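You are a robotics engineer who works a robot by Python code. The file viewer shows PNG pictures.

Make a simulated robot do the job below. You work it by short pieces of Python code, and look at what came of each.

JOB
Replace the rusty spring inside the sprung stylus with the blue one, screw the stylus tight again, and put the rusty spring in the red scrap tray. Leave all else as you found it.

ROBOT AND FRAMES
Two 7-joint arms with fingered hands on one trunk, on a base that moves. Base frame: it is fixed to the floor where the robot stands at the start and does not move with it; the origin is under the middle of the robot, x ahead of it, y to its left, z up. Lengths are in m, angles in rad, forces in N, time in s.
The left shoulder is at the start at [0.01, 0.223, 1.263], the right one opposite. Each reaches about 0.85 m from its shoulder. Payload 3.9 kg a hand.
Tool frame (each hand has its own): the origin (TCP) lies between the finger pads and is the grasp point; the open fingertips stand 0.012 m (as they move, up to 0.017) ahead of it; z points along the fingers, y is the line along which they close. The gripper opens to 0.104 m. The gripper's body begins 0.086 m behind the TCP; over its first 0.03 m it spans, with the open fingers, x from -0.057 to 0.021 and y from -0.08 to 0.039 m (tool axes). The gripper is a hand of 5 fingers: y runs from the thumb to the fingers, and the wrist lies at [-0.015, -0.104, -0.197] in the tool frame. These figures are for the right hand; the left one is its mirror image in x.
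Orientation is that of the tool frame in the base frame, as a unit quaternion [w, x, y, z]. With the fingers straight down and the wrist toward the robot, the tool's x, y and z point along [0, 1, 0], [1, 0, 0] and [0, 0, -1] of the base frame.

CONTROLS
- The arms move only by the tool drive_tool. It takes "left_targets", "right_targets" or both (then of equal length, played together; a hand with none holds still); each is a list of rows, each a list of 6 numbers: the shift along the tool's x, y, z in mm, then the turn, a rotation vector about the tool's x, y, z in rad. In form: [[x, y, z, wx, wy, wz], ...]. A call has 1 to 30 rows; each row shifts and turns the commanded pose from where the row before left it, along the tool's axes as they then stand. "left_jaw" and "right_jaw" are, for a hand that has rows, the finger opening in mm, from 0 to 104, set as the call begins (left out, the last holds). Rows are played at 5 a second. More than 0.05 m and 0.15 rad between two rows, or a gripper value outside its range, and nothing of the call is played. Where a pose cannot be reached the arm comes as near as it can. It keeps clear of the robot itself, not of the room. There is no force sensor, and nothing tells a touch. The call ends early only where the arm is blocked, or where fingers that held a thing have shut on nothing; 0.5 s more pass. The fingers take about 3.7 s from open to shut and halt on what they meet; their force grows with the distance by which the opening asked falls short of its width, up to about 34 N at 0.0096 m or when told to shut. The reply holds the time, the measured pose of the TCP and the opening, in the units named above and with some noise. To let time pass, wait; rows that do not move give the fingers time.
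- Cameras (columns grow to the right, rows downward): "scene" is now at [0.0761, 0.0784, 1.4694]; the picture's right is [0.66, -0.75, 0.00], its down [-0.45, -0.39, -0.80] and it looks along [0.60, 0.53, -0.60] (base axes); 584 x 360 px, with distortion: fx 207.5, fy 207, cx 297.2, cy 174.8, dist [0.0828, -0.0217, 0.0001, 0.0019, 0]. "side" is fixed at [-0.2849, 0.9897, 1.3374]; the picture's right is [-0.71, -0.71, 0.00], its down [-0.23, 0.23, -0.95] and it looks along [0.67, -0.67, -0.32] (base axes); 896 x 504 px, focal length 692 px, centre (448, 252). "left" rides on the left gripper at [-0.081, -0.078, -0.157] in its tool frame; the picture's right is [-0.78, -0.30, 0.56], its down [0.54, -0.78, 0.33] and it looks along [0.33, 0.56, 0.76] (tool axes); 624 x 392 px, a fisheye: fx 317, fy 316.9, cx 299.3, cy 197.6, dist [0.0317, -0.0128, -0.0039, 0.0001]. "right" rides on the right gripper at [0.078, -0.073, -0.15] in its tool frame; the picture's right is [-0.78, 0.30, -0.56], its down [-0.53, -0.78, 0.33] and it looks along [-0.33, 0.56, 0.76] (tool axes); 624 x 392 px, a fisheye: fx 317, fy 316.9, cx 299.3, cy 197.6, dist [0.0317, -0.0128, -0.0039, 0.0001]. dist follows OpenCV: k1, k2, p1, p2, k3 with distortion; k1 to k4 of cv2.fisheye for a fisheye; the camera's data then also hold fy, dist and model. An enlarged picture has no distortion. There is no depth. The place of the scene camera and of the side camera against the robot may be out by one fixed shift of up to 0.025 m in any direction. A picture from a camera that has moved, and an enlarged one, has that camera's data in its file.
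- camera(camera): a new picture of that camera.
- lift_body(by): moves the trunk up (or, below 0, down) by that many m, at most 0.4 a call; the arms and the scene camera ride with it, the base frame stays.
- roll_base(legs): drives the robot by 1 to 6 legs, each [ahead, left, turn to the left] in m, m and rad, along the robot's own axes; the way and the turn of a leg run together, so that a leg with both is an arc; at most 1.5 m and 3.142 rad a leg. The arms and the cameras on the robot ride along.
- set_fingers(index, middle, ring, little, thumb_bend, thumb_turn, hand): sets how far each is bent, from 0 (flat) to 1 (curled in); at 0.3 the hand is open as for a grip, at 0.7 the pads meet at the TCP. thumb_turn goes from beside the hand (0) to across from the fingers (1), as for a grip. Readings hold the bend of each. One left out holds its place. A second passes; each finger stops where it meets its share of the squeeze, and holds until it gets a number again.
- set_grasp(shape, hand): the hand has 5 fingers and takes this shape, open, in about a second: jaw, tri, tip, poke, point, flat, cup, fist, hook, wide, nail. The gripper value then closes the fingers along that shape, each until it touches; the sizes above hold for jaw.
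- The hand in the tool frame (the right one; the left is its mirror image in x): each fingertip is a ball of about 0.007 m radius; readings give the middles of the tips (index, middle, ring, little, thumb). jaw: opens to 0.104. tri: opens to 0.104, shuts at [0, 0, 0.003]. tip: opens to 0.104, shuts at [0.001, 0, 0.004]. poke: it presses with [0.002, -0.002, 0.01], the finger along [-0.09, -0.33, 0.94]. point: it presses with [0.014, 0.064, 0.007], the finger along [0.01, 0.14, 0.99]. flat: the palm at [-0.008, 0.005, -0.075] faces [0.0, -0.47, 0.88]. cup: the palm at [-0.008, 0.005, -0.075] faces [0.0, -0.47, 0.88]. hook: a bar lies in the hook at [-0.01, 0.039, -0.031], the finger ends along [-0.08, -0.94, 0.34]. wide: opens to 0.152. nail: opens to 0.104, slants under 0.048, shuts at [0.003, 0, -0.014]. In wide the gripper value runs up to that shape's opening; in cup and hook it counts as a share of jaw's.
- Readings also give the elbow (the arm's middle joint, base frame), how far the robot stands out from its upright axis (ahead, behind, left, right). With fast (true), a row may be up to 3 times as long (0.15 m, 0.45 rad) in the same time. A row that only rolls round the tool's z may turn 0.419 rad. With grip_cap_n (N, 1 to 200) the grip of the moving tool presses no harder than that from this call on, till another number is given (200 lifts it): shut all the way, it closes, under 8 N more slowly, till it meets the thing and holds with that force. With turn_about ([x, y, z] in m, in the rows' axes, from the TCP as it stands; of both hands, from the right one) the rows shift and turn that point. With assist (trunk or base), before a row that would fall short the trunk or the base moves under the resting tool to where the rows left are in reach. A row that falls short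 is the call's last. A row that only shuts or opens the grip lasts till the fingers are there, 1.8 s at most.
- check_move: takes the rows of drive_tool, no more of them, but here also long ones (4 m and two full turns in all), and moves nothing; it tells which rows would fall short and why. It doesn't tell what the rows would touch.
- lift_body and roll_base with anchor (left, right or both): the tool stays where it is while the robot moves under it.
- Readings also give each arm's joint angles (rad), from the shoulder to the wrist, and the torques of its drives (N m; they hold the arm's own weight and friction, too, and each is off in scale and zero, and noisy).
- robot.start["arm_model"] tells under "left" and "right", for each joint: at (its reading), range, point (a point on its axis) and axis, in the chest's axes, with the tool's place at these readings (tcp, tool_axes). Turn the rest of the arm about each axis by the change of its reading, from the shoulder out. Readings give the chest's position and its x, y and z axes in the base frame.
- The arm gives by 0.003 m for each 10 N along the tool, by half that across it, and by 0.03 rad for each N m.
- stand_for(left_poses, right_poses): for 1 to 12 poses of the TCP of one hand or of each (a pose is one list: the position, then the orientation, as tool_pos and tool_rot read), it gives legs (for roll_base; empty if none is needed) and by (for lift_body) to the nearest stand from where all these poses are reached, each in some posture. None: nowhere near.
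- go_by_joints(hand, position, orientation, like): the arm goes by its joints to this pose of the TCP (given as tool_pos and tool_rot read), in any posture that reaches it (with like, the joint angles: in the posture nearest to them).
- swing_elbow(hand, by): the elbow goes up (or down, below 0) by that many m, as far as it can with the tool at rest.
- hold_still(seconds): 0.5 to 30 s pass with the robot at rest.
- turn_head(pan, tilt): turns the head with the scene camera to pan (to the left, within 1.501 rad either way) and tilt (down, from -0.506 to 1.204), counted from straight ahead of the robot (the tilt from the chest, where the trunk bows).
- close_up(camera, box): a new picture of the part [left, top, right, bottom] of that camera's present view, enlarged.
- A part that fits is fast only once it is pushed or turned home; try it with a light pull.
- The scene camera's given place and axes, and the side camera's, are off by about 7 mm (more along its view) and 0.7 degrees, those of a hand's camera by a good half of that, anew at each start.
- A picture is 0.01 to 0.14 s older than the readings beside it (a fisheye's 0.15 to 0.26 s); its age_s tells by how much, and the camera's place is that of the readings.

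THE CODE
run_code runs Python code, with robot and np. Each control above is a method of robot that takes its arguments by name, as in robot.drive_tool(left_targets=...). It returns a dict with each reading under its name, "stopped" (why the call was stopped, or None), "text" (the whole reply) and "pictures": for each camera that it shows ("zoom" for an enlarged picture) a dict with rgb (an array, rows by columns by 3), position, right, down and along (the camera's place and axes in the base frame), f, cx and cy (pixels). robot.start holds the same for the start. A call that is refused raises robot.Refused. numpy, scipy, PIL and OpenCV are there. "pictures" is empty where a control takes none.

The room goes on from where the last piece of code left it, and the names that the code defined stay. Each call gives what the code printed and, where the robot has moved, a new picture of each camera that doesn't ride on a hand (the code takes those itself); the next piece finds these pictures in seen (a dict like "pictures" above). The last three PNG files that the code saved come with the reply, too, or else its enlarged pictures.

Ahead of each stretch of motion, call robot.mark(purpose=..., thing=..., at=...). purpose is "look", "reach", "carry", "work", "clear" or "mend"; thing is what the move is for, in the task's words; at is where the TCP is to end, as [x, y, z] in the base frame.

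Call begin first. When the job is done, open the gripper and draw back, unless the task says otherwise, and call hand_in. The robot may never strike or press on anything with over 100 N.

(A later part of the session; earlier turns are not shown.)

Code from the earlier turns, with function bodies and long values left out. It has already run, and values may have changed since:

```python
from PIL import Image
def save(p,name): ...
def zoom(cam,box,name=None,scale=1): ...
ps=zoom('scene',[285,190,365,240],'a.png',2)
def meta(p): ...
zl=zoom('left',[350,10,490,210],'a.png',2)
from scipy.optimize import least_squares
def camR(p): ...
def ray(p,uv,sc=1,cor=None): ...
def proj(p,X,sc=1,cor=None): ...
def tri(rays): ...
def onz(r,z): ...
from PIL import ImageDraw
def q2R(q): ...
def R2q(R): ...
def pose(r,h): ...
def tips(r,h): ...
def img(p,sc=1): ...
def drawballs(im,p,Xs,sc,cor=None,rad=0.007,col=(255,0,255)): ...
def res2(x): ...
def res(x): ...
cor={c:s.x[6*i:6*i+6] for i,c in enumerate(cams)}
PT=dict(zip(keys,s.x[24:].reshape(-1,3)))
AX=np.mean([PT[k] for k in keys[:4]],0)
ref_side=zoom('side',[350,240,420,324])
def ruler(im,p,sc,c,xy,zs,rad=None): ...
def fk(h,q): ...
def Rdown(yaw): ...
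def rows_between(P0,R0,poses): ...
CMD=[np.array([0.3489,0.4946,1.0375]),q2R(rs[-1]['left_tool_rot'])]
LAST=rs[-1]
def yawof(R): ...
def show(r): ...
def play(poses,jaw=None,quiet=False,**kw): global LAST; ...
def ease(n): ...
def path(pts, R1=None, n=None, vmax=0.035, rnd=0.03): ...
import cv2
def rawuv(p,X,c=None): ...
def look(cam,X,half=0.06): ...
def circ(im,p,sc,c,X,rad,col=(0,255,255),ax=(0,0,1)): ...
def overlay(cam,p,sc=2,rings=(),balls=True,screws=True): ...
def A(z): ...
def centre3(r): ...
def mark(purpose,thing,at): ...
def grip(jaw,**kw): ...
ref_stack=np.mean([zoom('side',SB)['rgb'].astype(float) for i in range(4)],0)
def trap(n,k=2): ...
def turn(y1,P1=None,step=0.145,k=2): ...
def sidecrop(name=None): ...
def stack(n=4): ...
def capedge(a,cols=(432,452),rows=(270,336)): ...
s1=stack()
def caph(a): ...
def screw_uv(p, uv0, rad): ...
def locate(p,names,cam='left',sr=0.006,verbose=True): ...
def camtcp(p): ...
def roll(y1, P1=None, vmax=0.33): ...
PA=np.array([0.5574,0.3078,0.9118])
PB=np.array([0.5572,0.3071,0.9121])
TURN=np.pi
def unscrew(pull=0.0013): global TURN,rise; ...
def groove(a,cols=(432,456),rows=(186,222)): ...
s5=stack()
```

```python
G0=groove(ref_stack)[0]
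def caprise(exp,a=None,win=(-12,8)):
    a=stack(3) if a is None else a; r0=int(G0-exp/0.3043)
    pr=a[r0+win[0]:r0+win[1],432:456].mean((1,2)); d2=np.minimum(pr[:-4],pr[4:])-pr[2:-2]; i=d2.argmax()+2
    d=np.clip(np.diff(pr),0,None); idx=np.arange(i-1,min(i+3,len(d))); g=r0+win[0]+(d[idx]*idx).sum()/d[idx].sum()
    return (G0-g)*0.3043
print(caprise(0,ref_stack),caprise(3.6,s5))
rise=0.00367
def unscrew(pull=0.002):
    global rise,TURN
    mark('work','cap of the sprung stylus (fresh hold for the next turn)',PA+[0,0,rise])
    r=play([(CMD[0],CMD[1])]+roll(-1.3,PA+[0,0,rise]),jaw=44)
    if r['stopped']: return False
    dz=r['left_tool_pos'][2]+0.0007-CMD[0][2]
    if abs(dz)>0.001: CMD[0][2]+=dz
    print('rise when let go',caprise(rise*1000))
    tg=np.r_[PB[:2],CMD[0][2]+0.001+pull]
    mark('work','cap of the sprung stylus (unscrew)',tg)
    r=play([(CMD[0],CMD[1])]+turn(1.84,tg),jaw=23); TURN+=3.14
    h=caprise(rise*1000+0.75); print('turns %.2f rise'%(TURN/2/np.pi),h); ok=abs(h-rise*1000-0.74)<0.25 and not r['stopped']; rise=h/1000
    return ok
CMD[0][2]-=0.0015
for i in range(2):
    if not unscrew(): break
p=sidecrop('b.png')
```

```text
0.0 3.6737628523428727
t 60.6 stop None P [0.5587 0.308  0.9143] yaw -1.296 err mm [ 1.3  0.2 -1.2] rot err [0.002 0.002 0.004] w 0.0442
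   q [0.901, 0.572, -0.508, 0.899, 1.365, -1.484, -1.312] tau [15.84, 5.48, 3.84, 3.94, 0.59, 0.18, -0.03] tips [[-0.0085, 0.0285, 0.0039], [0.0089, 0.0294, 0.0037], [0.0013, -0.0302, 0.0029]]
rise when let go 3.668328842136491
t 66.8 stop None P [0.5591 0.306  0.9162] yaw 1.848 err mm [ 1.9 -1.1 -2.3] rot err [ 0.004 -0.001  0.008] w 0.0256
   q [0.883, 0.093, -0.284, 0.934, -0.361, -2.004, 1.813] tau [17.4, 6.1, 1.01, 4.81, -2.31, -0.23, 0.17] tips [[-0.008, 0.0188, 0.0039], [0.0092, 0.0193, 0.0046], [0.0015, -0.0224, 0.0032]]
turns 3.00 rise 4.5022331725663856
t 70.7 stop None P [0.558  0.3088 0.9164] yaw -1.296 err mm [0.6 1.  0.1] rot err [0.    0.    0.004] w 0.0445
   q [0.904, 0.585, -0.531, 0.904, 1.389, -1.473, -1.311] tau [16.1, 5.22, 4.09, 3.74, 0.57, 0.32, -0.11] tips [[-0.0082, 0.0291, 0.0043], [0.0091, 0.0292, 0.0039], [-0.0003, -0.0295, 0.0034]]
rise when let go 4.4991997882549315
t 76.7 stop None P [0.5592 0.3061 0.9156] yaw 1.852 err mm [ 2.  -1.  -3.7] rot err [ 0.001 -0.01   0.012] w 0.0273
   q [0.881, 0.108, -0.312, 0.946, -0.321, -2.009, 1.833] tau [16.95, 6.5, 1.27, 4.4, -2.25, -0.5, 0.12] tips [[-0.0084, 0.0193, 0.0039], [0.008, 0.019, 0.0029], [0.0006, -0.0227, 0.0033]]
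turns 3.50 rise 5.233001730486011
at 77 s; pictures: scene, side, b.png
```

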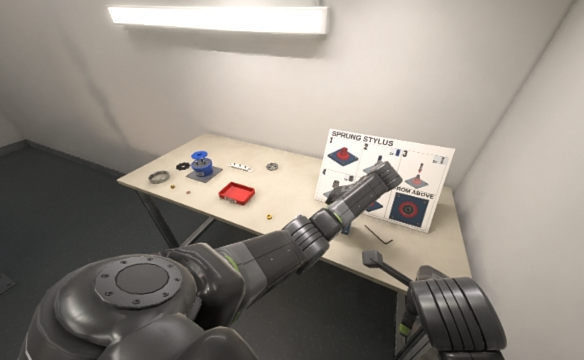

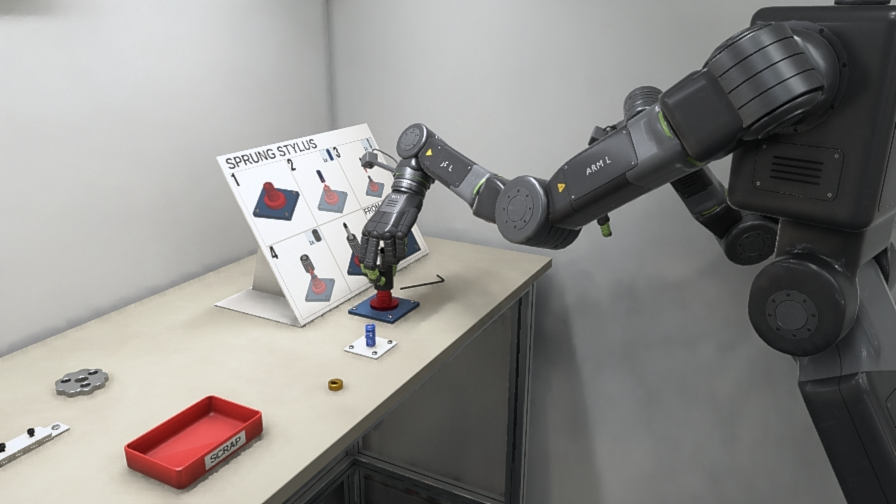

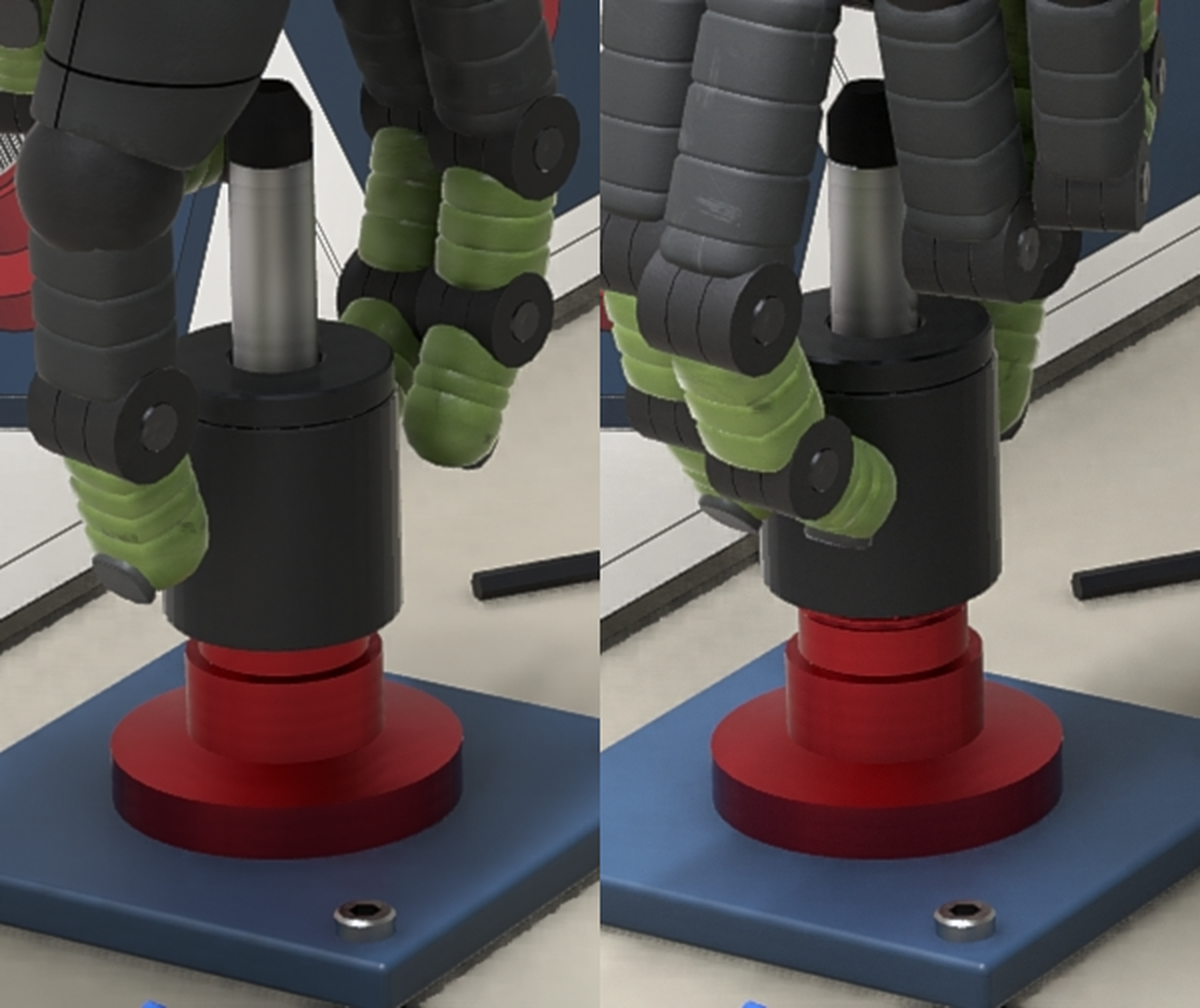

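```python
YA,YB=-1.45,1.69
def unscrew(pull=0.002):
    global rise,TURN
    mark('work','cap of the sprung stylus (fresh hold for the next turn)',PA+[0,0,rise])
    r=play([(CMD[0],CMD[1])]+roll(YA,PA+[0,-0.0007,rise]),jaw=44)
    if r['stopped']: return False
    dz=r['left_tool_pos'][2]+0.0007-CMD[0][2]
    if abs(dz)>0.001: CMD[0][2]+=dz
    print('rise when let go',caprise(rise*1000))
    tg=np.r_[PB[:2],CMD[0][2]+0.001+pull]
    mark('work','cap of the sprung stylus (unscrew)',tg)
    r=play([(CMD[0],CMD[1])]+turn(YB,tg),jaw=23); TURN+=3.14
    h=caprise(rise*1000+0.75); print('turns %.2f rise'%(TURN/2/np.pi),h); ok=abs(h-rise*1000-0.74)<0.25 and not r['stopped']; rise=h/1000
    return ok
for i in range(2):
    if not unscrew(): break
p=sidecrop('b.png')
```

```text
t 80.7 stop None P [0.5591 0.3103 0.9146] yaw -1.439 err mm [ 1.7  3.2 -2.4] rot err [-0.004 -0.     0.011] w 0.0431
   q [0.981, 0.541, -0.565, 0.761, 1.405, -1.552, -1.496] tau [16.18, 4.85, 3.45, 3.97, 0.62, 0.07, -0.03] tips [[-0.008, 0.0279, 0.0038], [0.0077, 0.0285, 0.0045], [0.0005, -0.0302, 0.0015]]
rise when let go 5.2281827920571375
t 86.9 stop None P [0.5593 0.3065 0.9139] yaw 1.691 err mm [ 2.1 -0.6 -4.4] rot err [0.002 0.004 0.001] w 0.0278
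   q [0.84, 0.155, -0.377, 1.049, -0.267, -1.984, 1.721] tau [17.0, 7.3, 1.98, 4.57, -2.34, -0.45, 0.07] tips [[-0.0076, 0.019, 0.0034], [0.009, 0.0201, 0.0021], [0.0007, -0.0221, 0.0029]]
turns 4.00 rise 5.977806841112373
t 90.8 stop None P [0.558  0.3092 0.9154] yaw -1.441 err mm [ 0.6  2.1 -2.4] rot err [ 0.    -0.006  0.009] w 0.0453
   q [0.981, 0.553, -0.583, 0.78, 1.422, -1.543, -1.484] tau [16.16, 5.67, 3.68, 3.87, 0.61, 0.16, -0.02] tips [[-0.009, 0.0295, 0.004], [0.0095, 0.0291, 0.0025], [0.0004, -0.0307, 0.0022]]
rise when let go 6.0106371555872276
t 96.6 stop None P [0.5597 0.3062 0.918 ] yaw 1.703 err mm [ 2.5 -0.9 -1.1] rot err [-0.006 -0.006  0.013] w 0.0275
   q [0.845, 0.168, -0.393, 1.058, -0.244, -1.99, 1.74] tau [16.38, 7.08, 2.93, 4.0, -2.4, -0.48, 0.05] tips [[-0.0094, 0.02, 0.0032], [0.009, 0.0197, 0.0024], [0.0012, -0.0216, 0.0016]]
turns 4.50 rise 6.968000159672737
at 97 s; pictures: scene, side, b.png
```

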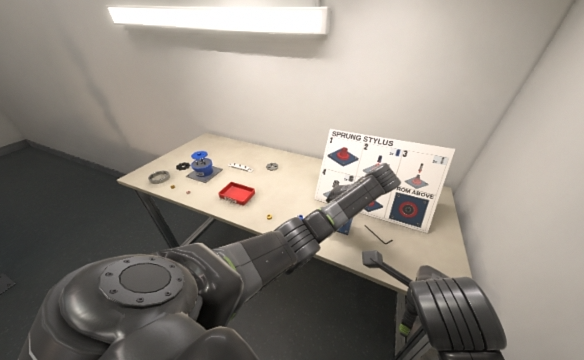

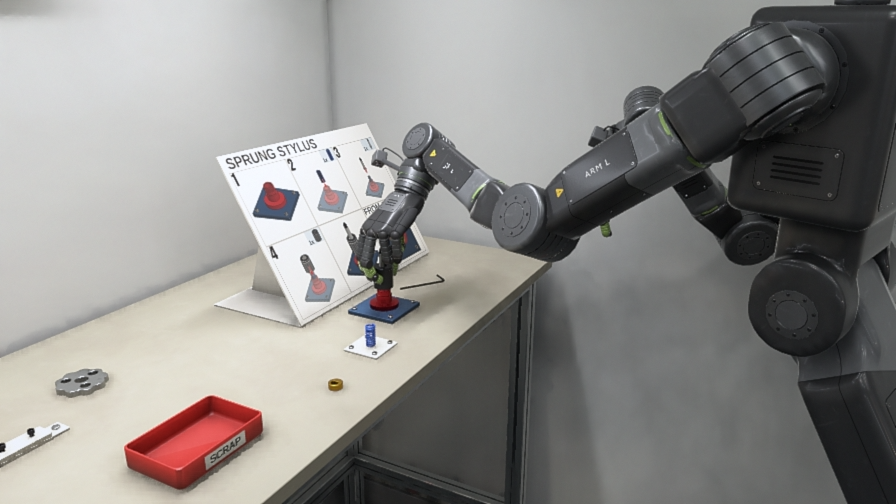

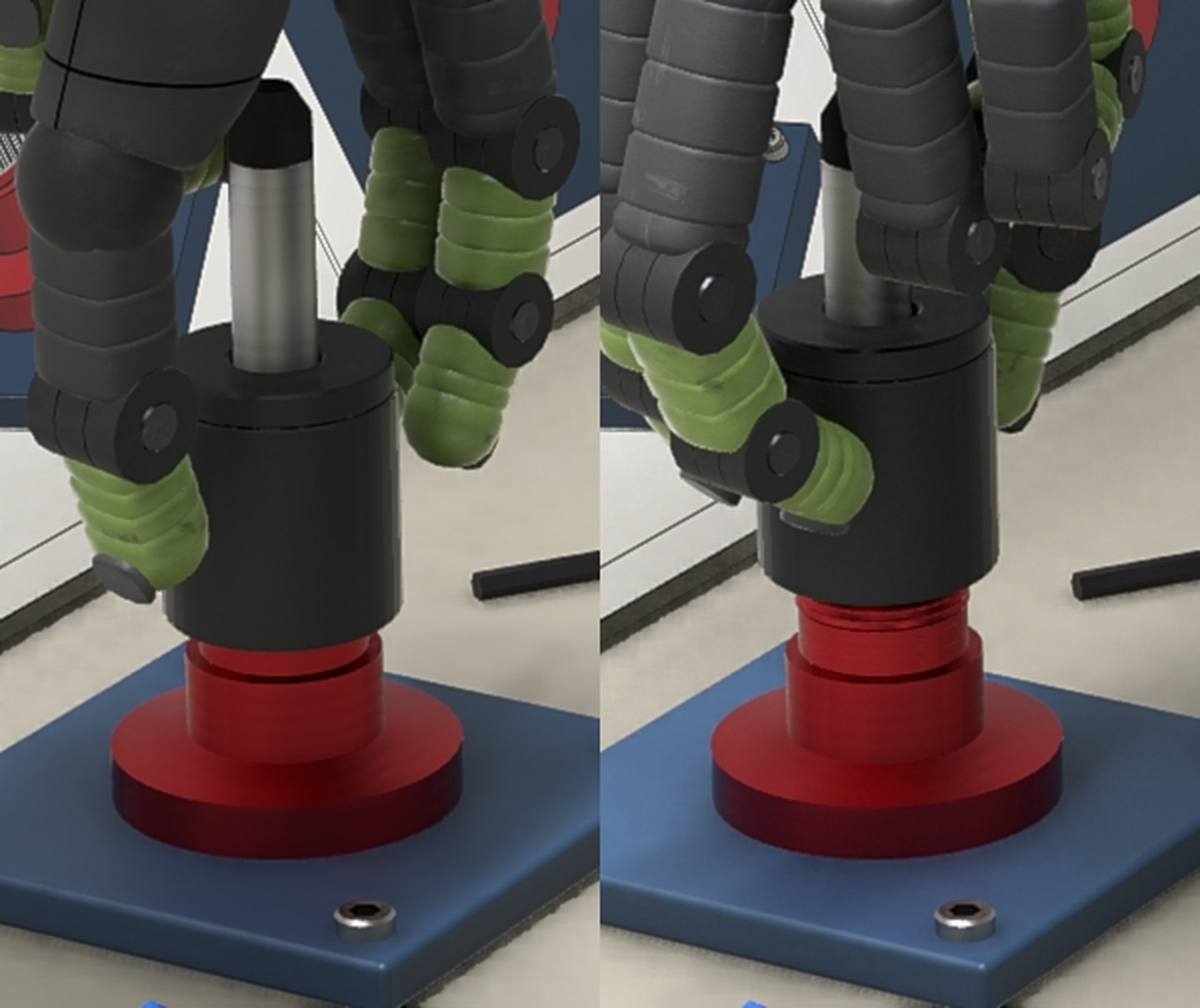

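```python
tg=CMD[0]+[-0.0005,-0.0002,0.006]
mark('carry','cap of the sprung stylus',CMD[0]+[0,0,0.085])
r=play(path([tg],n=3)); p=sidecrop('b.png')
pl=look('left',A(0.91),0.06); overlay('left',pl,1.5,balls=False).save('a.png')
```

```text
t 98.0 stop None P [0.5582 0.3103 0.9236] yaw 1.703 err mm [ 1.5  3.4 -1.5] rot err [0.    0.    0.013] w 0.0275
   q [0.85, 0.171, -0.393, 1.065, -0.246, -2.007, 1.728] tau [16.71, 1.71, 1.51, 4.34, -0.74, -0.13, -0.11] tips [[-0.0093, 0.0208, 0.0049], [0.0091, 0.0208, 0.0036], [0.0, -0.0204, 0.002]]
at 98 s; pictures: scene, side, b.png, a.png
```

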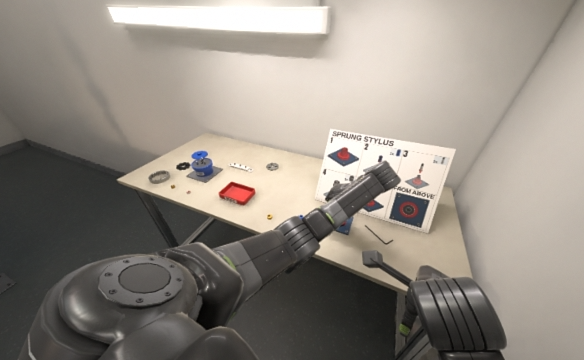

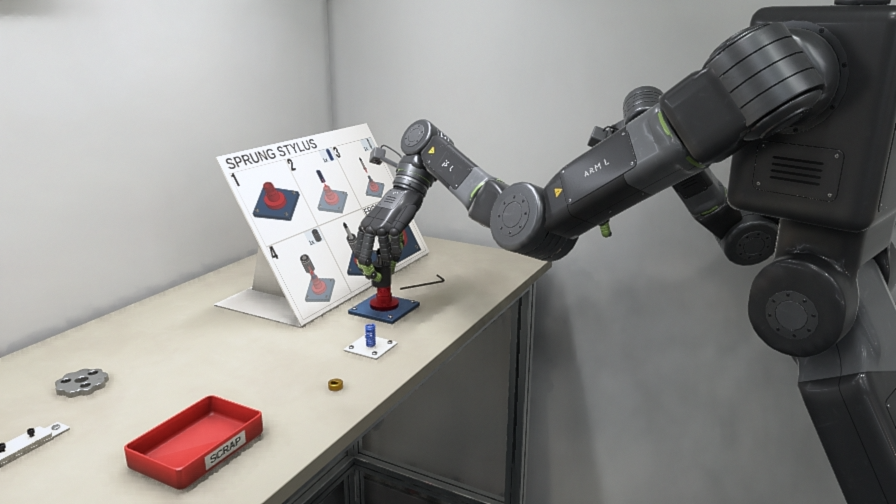

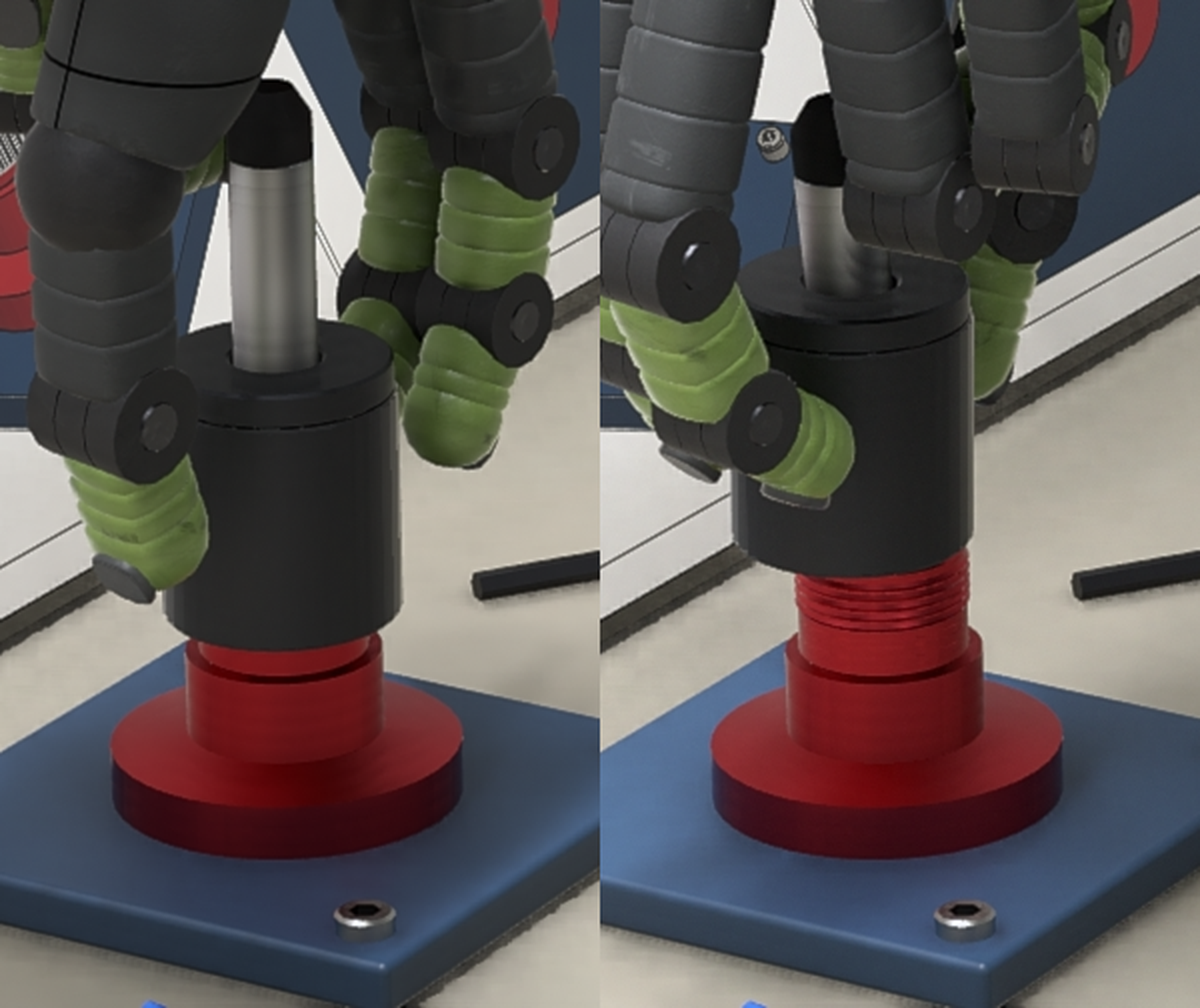

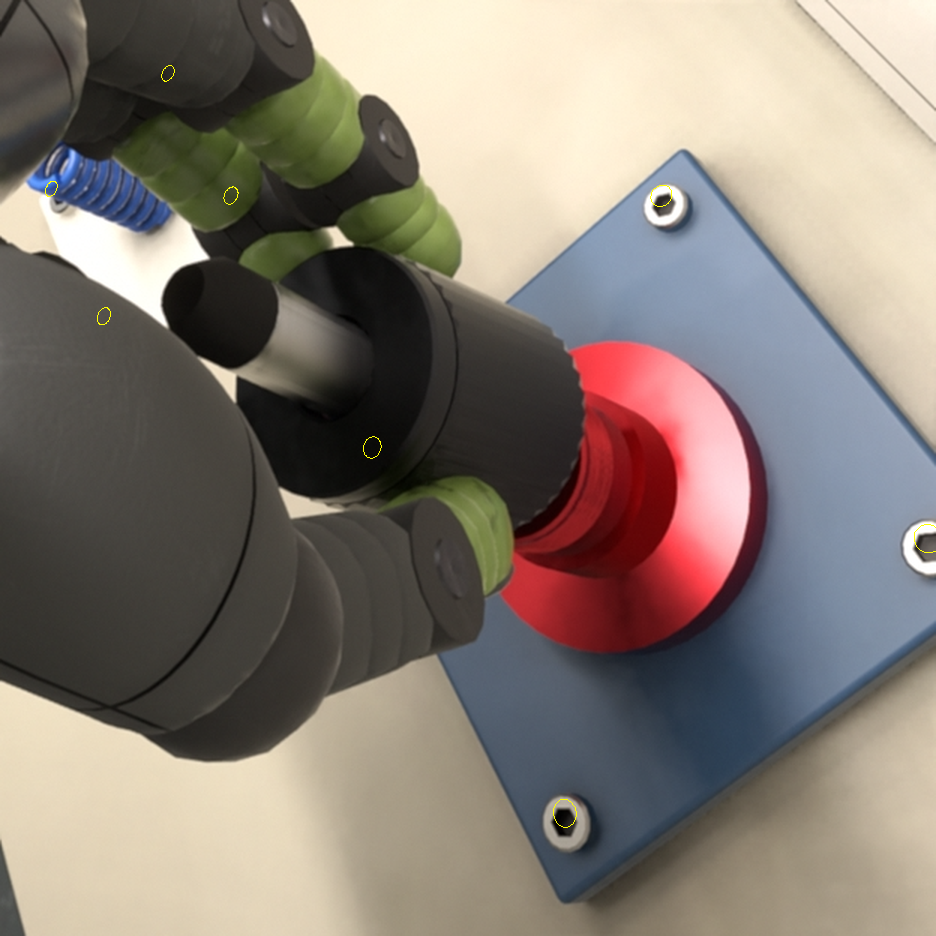

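```python
from scipy.ndimage import map_coordinates
def frame(x):
    a=np.array([x[3],x[4],1.]); a/=np.linalg.norm(a); return np.array(x[:3]),a
def model_curves(x,model,o):
    X,a=frame(x); v=o-X; v=v-a*(v@a); D=np.linalg.norm(v); v/=D; sd=np.cross(a,v); out=[]
    for m in model:
        if m[0]=='sil':
            _,z0,z1,r=m; zs=np.linspace(z0,z1,max(4,int(abs(z1-z0)/0.001))); th=np.arccos(r/D)
            for sg in (1,-1): out.append(X+np.outer(zs,a)+r*(np.cos(th)*v+sg*np.sin(th)*sd))
        else:
            _,z,r,part=m; lo,hi={'near':(-1.35,1.35),'far':(1.7,2*np.pi-1.7),'all':(-3.1,3.1)}[part]; t=np.linspace(lo,hi,max(10,int((hi-lo)*r/0.001)))
            out.append(X+z*a+r*(np.outer(np.cos(t),v)+np.outer(np.sin(t),sd)))
    return out
def model_uv(x,model,p,c):
    o=ray(p,(0,0),1,c)[0]; return [proj(p,cv,1,c) for cv in model_curves(x,model,o)]
def edges(p,cv,w):
    if '_sm' not in p: p['_sm']=cv2.GaussianBlur(np.sqrt(np.asarray(p['rgb'],np.float32)+4),(0,0),0.8)
    U=np.vstack(cv); N=[]
    for u in cv:
        t=np.gradient(u,axis=0); t/=np.linalg.norm(t,axis=1)[:,None]; N.append(np.c_[-t[:,1],t[:,0]])
    N=np.vstack(N); ss=np.arange(-w-1,w+1.01,0.25); Q=U[:,None]+N[:,None]*ss[None,:,None]
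    I=np.stack([map_coordinates(p['_sm'][...,k],[Q[...,1],Q[...,0]],order=1,mode='nearest') for k in range(3)],-1)
    g=np.linalg.norm(I[:,4:]-I[:,:-4],axis=2); s2=ss[2:-2]; sc=g*np.exp(-0.5*(s2/(w*0.9))**2); j=sc.argmax(1); ii=np.arange(len(U))
    wt=np.clip(g-0.6*g[ii,j][:,None],0,None)*(np.abs(s2[None]-s2[j][:,None])<1.6); off=(wt*s2).sum(1)/(wt.sum(1)+1e-9)
    near=np.abs(ss[None]-off[:,None])<3.5; green=(((I[...,1]-I[...,0]>0.35)&(I[...,1]-I[...,2]>1.4))&near).any(1)
    H,W=p['_sm'].shape[:2]; ins=(U[:,0]>2)&(U[:,1]>2)&(U[:,0]<W-3)&(U[:,1]<H-3)
    return U+N*off[:,None],N,np.clip(g[ii,j]/0.8,0,1)*(~green)*ins
def fit(x0,model,vs,ws=(2.5,1.5,0.9,0.6),stilt=0.1,sz=0.01):
    x=np.array(x0,float); x0=x.copy()
    for wmm in ws:
        E=[]
        for p,c in vs:
            k=p['f']/np.linalg.norm(x[:3]-p['position'])/1000; E.append(edges(p,model_uv(x,model,p,c),max(2,wmm*k))+(k,))
        def f(x): return np.concatenate([((np.vstack(model_uv(x,model,p,c))-e[0])*e[1]).sum(1)*e[2]/e[3] for (p,c),e in zip(vs,E)]+[(x[3:]-x0[3:])/stilt*0.1,[(x[2]-x0[2])/sz*0.1],(x[:2]-x0[:2])/0.01*0.1])
        so=least_squares(f,x,loss='cauchy',f_scale=0.2*wmm,x_scale=[.001,.001,.001,.02,.02]); x=so.x
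    return x
def draw(p,c,items,sc=2,crop=None):
    im=img(p,sc); d=ImageDraw.Draw(im)
    for x,model in items:
        for u in model_uv(x,model,p,c):
            for q in (u+.5)*sc-.5: d.rectangle([q[0]-.5,q[1]-.5,q[0]+.5,q[1]+.5],fill=(0,255,255))
    if crop and im.width>im.height: im=im.crop(((im.width-im.height)//2,0,(im.width+im.height)//2,im.height))
    return im
CAP=[('sil',0.001,0.032,0.017),('circ',0,0.0169,'near'),('circ',0.0385,0.0164,'far'),('circ',0.0338,0.0167,'near')]
BASE=[('sil',0.8665,0.879,0.014),('sil',0.858,0.864,0.025),('circ',0.857,0.025,'near'),('circ',0.865,0.025,'all')]
def views_at(X,half=0.06,scr=None,scene=False):
    vs=[(look('side',X,half),cor['side'])]; p=look('left',X,half); c=cor['left']
    if scr:
        pw=look('left',np.mean([PT[k] for k in scr],0),0.085); c,t=locate(pw,scr)
    vs.append((p,c))
    if scene: vs.append((look('scene',X,half),cor['scene']))
    return vs
def showv(vs,items,name='a.png',h=936):
    ims=[draw(p,c,items,h/p['rgb'].shape[0],crop=True).resize((h,h)) for p,c in vs]
    Image.fromarray(np.hstack([np.asarray(i) for i in ims])).save(name)
# reference: the shut stylus in the first pictures
vref=[(ref_side,cor['side']),(zl,cor['left']),(ps,cor['scene'])]
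xb=fit([AX[0],AX[1],0,0,0],BASE,vref,stilt=1e-6); xc=fit([AX[0],AX[1],.885,0,0],CAP,vref); print('ref base',xb,'ref cap',xc)
showv(vref[:2],[(xb,BASE),(xc,CAP)],'b.png')
def settle(t=0.5):
    global LAST
    LAST=robot.hold_still(seconds=t); show(LAST)
settle()
vs=views_at(A(0.91),0.06,['B2','B3','B4'])
xb2=fit(xb,BASE,vs,stilt=1e-6); x=fit([AX[0],AX[1]+.005,.897,0,0],CAP,vs); print(xb2,x)
showv(vs,[(xb2,BASE),(x,CAP)])
```

```text
ref base [0.5578 0.3064 0.0005 0.     0.    ] ref cap [ 0.5584  0.3063  0.8851 -0.0152  0.0086]
t 98.5 stop None P [0.5584 0.3099 0.9235] yaw 1.703 err mm [ 1.7  3.  -1.6] rot err [0.    0.    0.013] w 0.0271
   q [0.85, 0.171, -0.393, 1.063, -0.246, -2.007, 1.728] tau [16.69, 1.77, 1.58, 4.66, -0.81, -0.05, -0.13] tips [[-0.0093, 0.0208, 0.0049], [0.0091, 0.0208, 0.0036], [0.0, -0.0204, 0.002]]
locate ['B2', 'B3', 'B4'] cost 1.2 [-0.     -0.     -0.0002  0.0047 -0.0011 -0.003 ] TCP [0.5564 0.31   0.9224]
[0.558  0.3062 0.0006 0.     0.    ] [0.5558 0.3117 0.8979 0.005  0.0099]
at 99 s; pictures: scene, side, b.png, a.png
```

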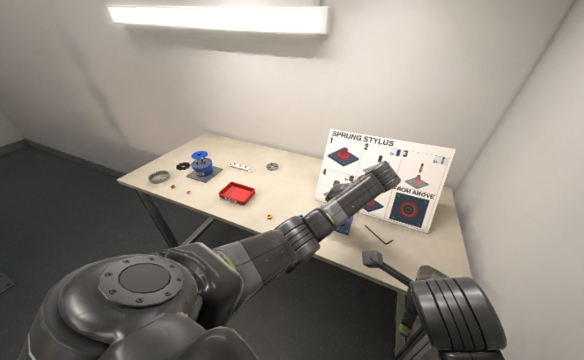

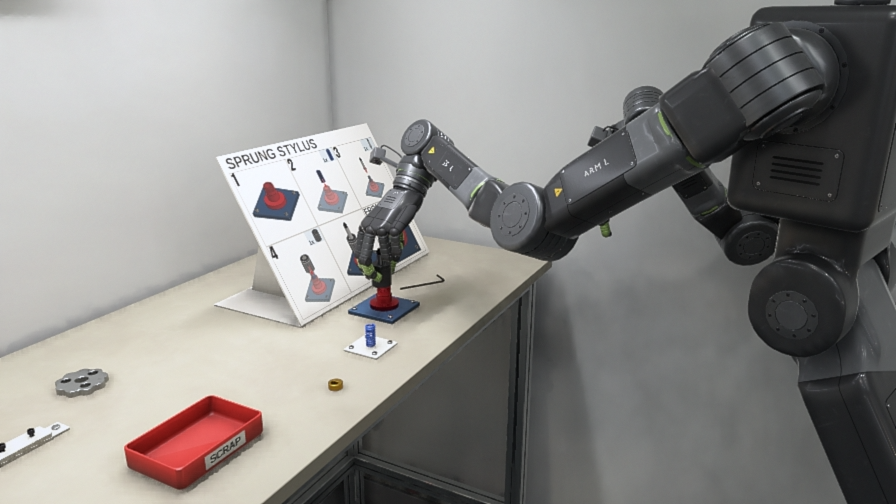

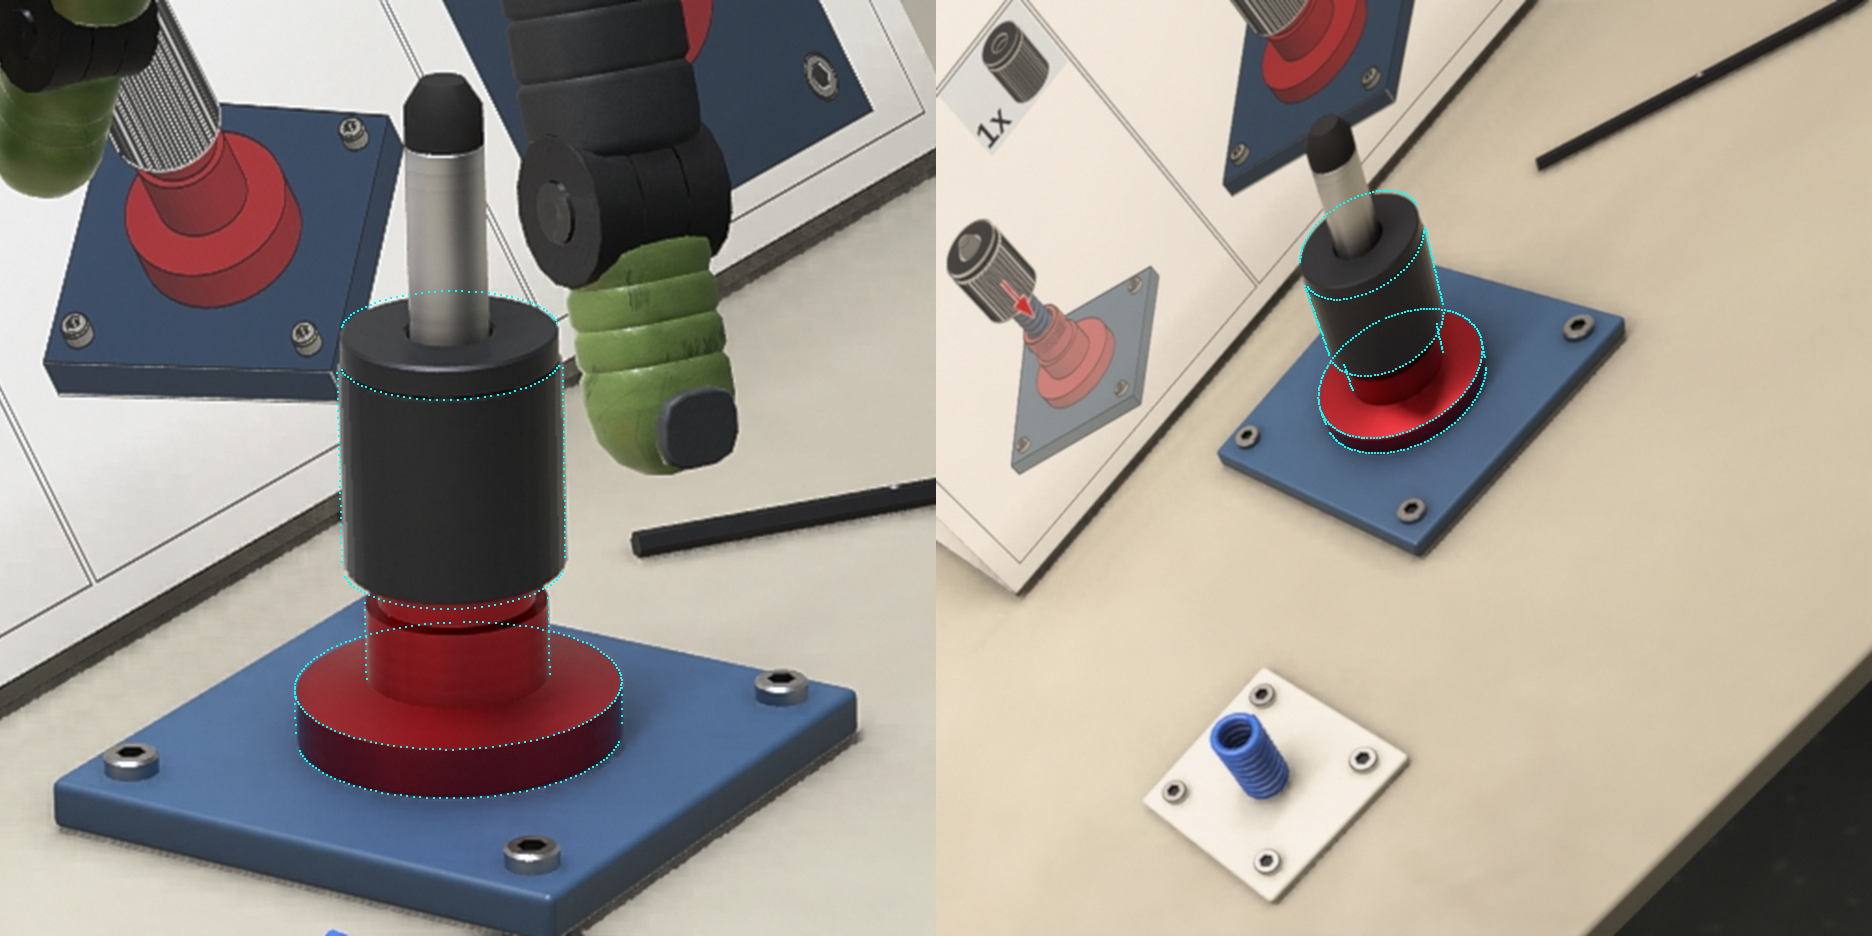

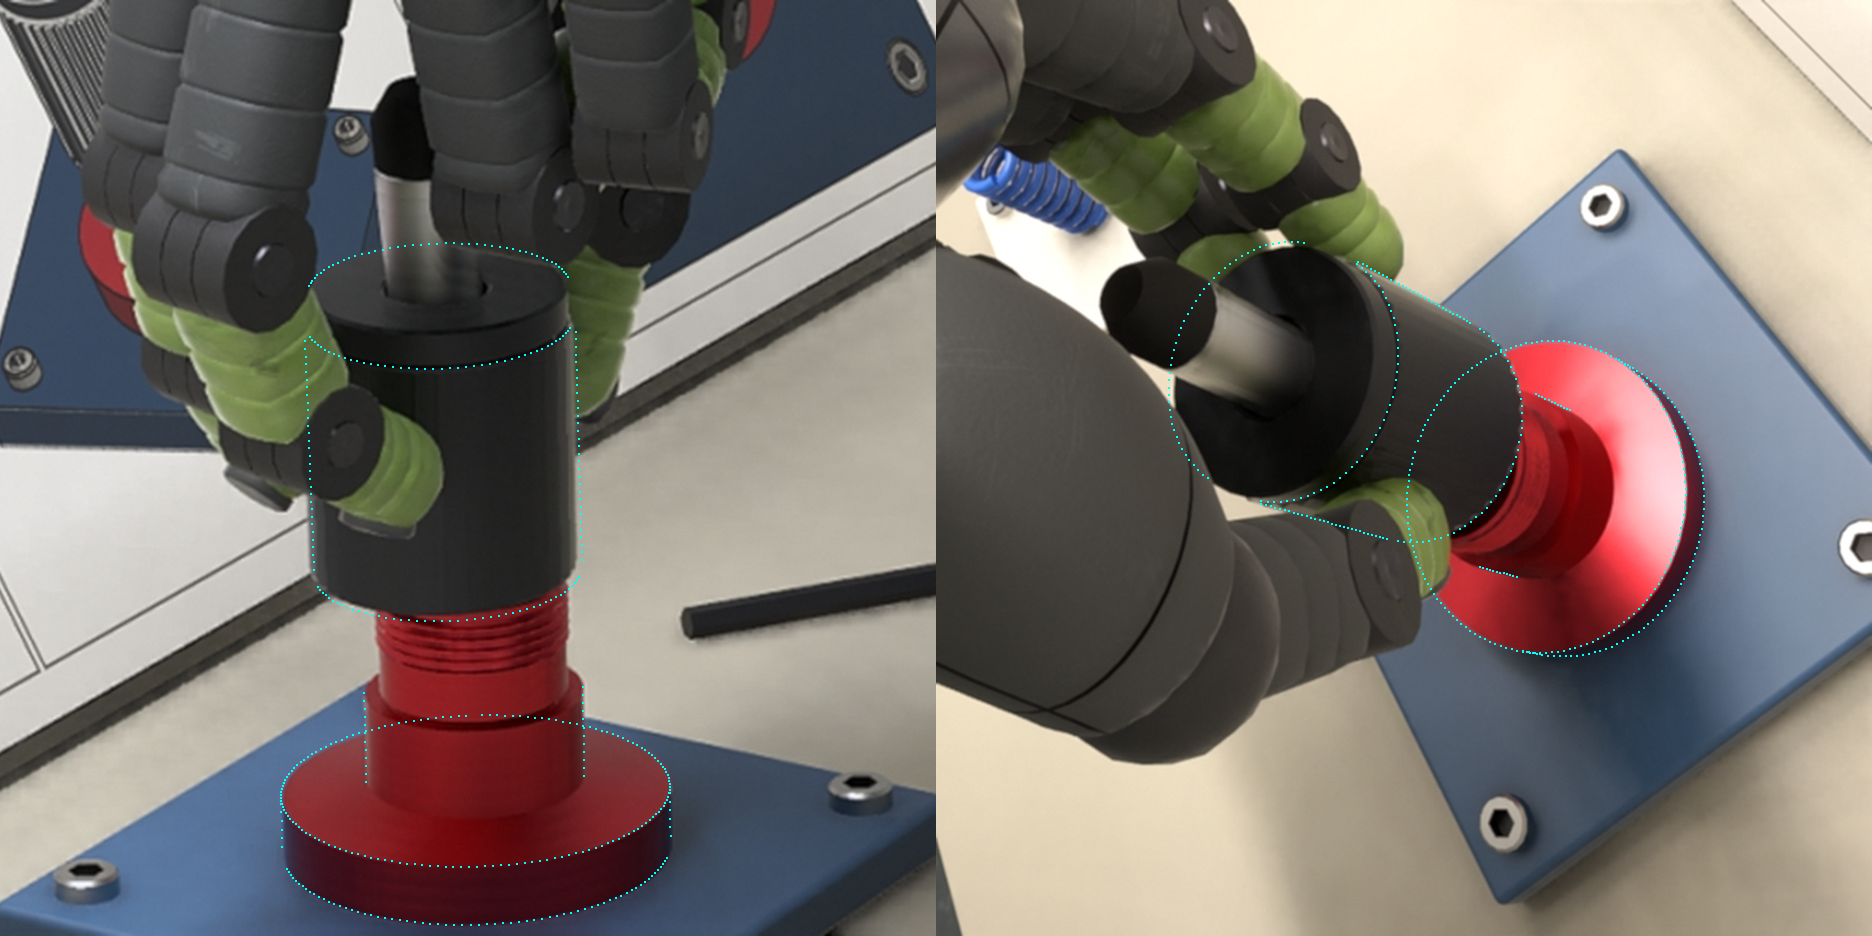

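```python
CAP=[('sil',0.001,0.032,0.017),('circ',0,0.0169,'near'),('circ',0.0376,0.0162,'far'),('circ',0.0335,0.0167,'near')]
BASE=[('sil',0.867,0.879,0.014),('sil',0.8585,0.8645,0.025),('circ',0.8575,0.025,'near'),('circ',0.8655,0.025,'near')]
xc=fit([AX[0],AX[1],.8857,0,0],CAP,vref); print('ref cap',xc)
mark('carry','cap of the sprung stylus',CMD[0]+[0.002,-0.005,0.08])
r=play(path([CMD[0]+[0.002,-0.0052,0.008]],n=4))
vs=views_at(A(0.91),0.06,['B2','B3','B4'])
x=fit([AX[0],AX[1],.906,0,0],CAP,vs); print(x, x[:2]-AX[:2])
showv(vs,[(x,CAP)])
```

```text
ref cap [ 0.5583  0.3061  0.8857 -0.0162  0.0167]
t 99.9 stop None P [0.5594 0.3032 0.9313] yaw 1.703 err mm [ 0.7  1.5 -1.8] rot err [-0.002 -0.     0.013] w 0.0273
   q [0.85, 0.122, -0.318, 1.07, -0.346, -2.014, 1.676] tau [16.32, 1.55, 1.15, 4.55, -0.71, -0.05, -0.1] tips [[-0.0093, 0.0208, 0.0049], [0.0091, 0.0208, 0.0036], [-0.0002, -0.0193, 0.0024]]
locate ['B2', 'B3', 'B4'] cost 1.4 [ 0.0008 -0.001   0.0006  0.0054 -0.0009 -0.0033] TCP [0.5577 0.3041 0.9305]
[ 0.5585  0.3061  0.9069 -0.0386 -0.0015] [ 0.0007 -0.0004]
at 100 s; pictures: scene, side, a.png
```

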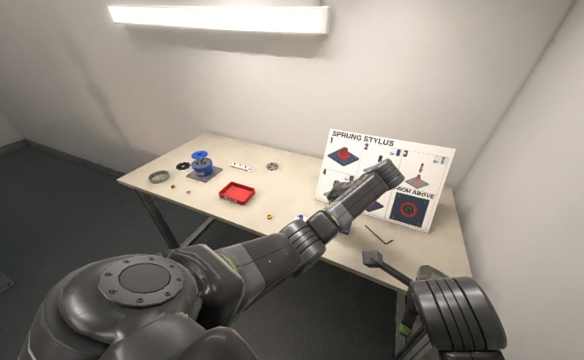

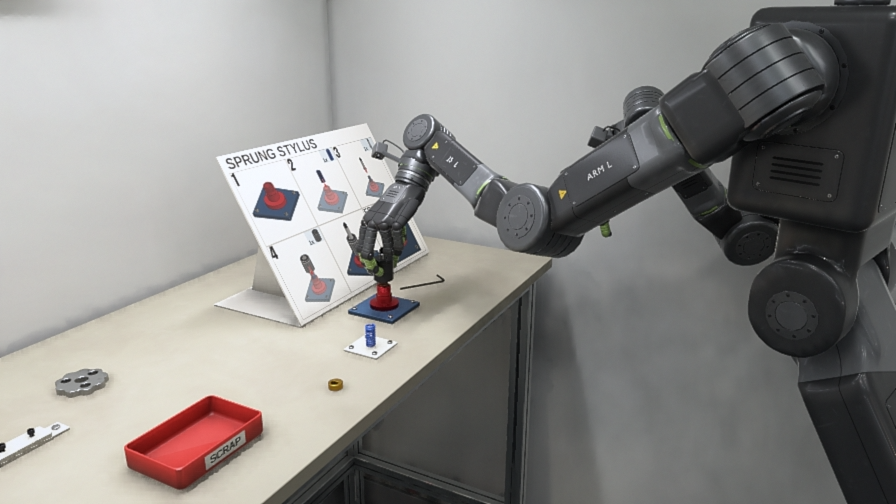

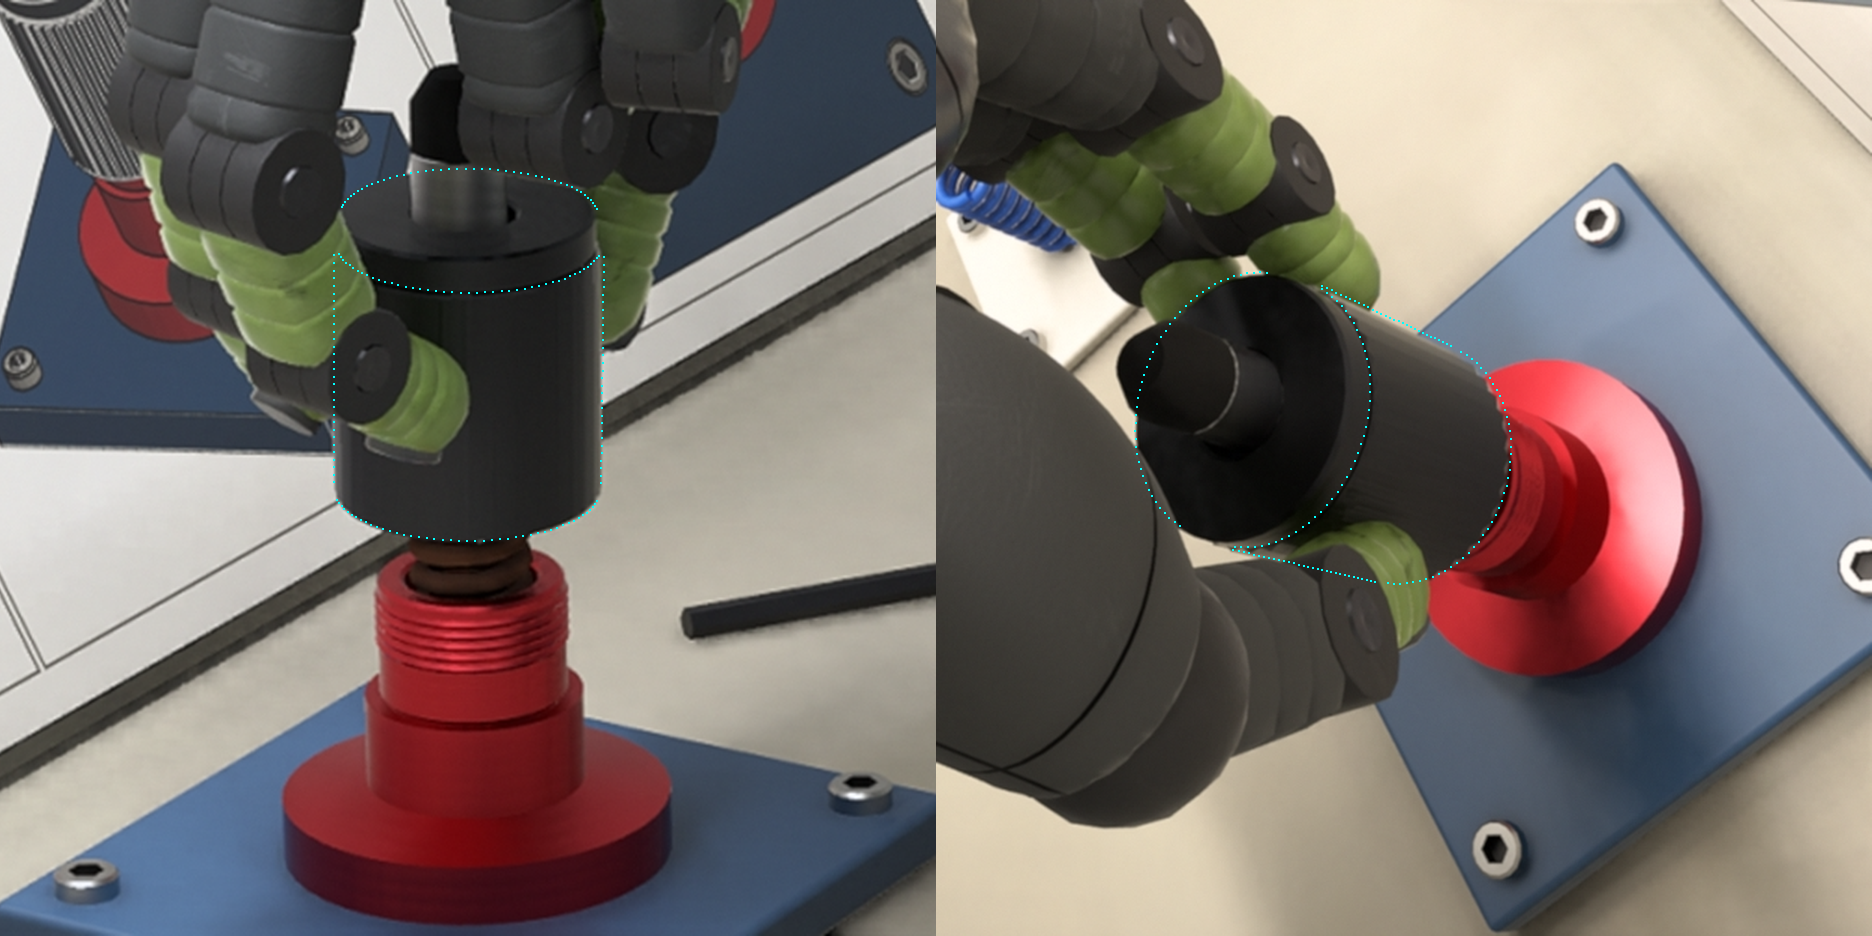

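```python
tg=CMD[0]+[0.0003,-0.0003,0.075]
pp=path([tg],Rdown(1.35),n=10)
print(robot.check_move(left_targets=rows_between(*CMD,pp))['text'])
mark('carry','cap of the sprung stylus',tg)
r=play(pp)
vs=views_at(A(0.945),0.08,['B2','B3','B4'])
x=fit([AX[0],AX[1],.982,-.03,0],CAP,vs); print(x, x[:2]-AX[:2])
showv(vs,[(x,CAP)]); img(look('side',A(0.925),0.05),2).save('b.png')
```

```text
every row is in reach
left fingertips at the last pose, as now bent (base frame): [[0.574, 0.322, 1.003], [0.556, 0.326, 1.003], [0.535, 0.305, 1.073], [0.523, 0.305, 1.077], [0.557, 0.285, 1.005]]
t 103.0 stop None P [0.5605 0.3034 1.0062] yaw 1.361 err mm [ 1.5  2.  -1.9] rot err [0.    0.004 0.011] w 0.0276
   q [0.824, 0.084, -0.175, 1.354, -0.506, -2.012, 1.173] tau [16.73, 2.16, 0.58, 4.34, -0.67, 0.41, -0.13] tips [[-0.0093, 0.0208, 0.0049], [0.0091, 0.0208, 0.0036], [-0.0002, -0.0193, 0.0024]]
locate ['B2', 'B3', 'B4'] cost 2.8 [ 0.0002  0.0006 -0.0001  0.0042 -0.0052 -0.0028] TCP [0.5583 0.3042 1.0051]
[ 0.5586  0.3057  0.9815 -0.006   0.0246] [ 0.0008 -0.0008]
at 103 s; pictures: scene, side, a.png, b.png
```

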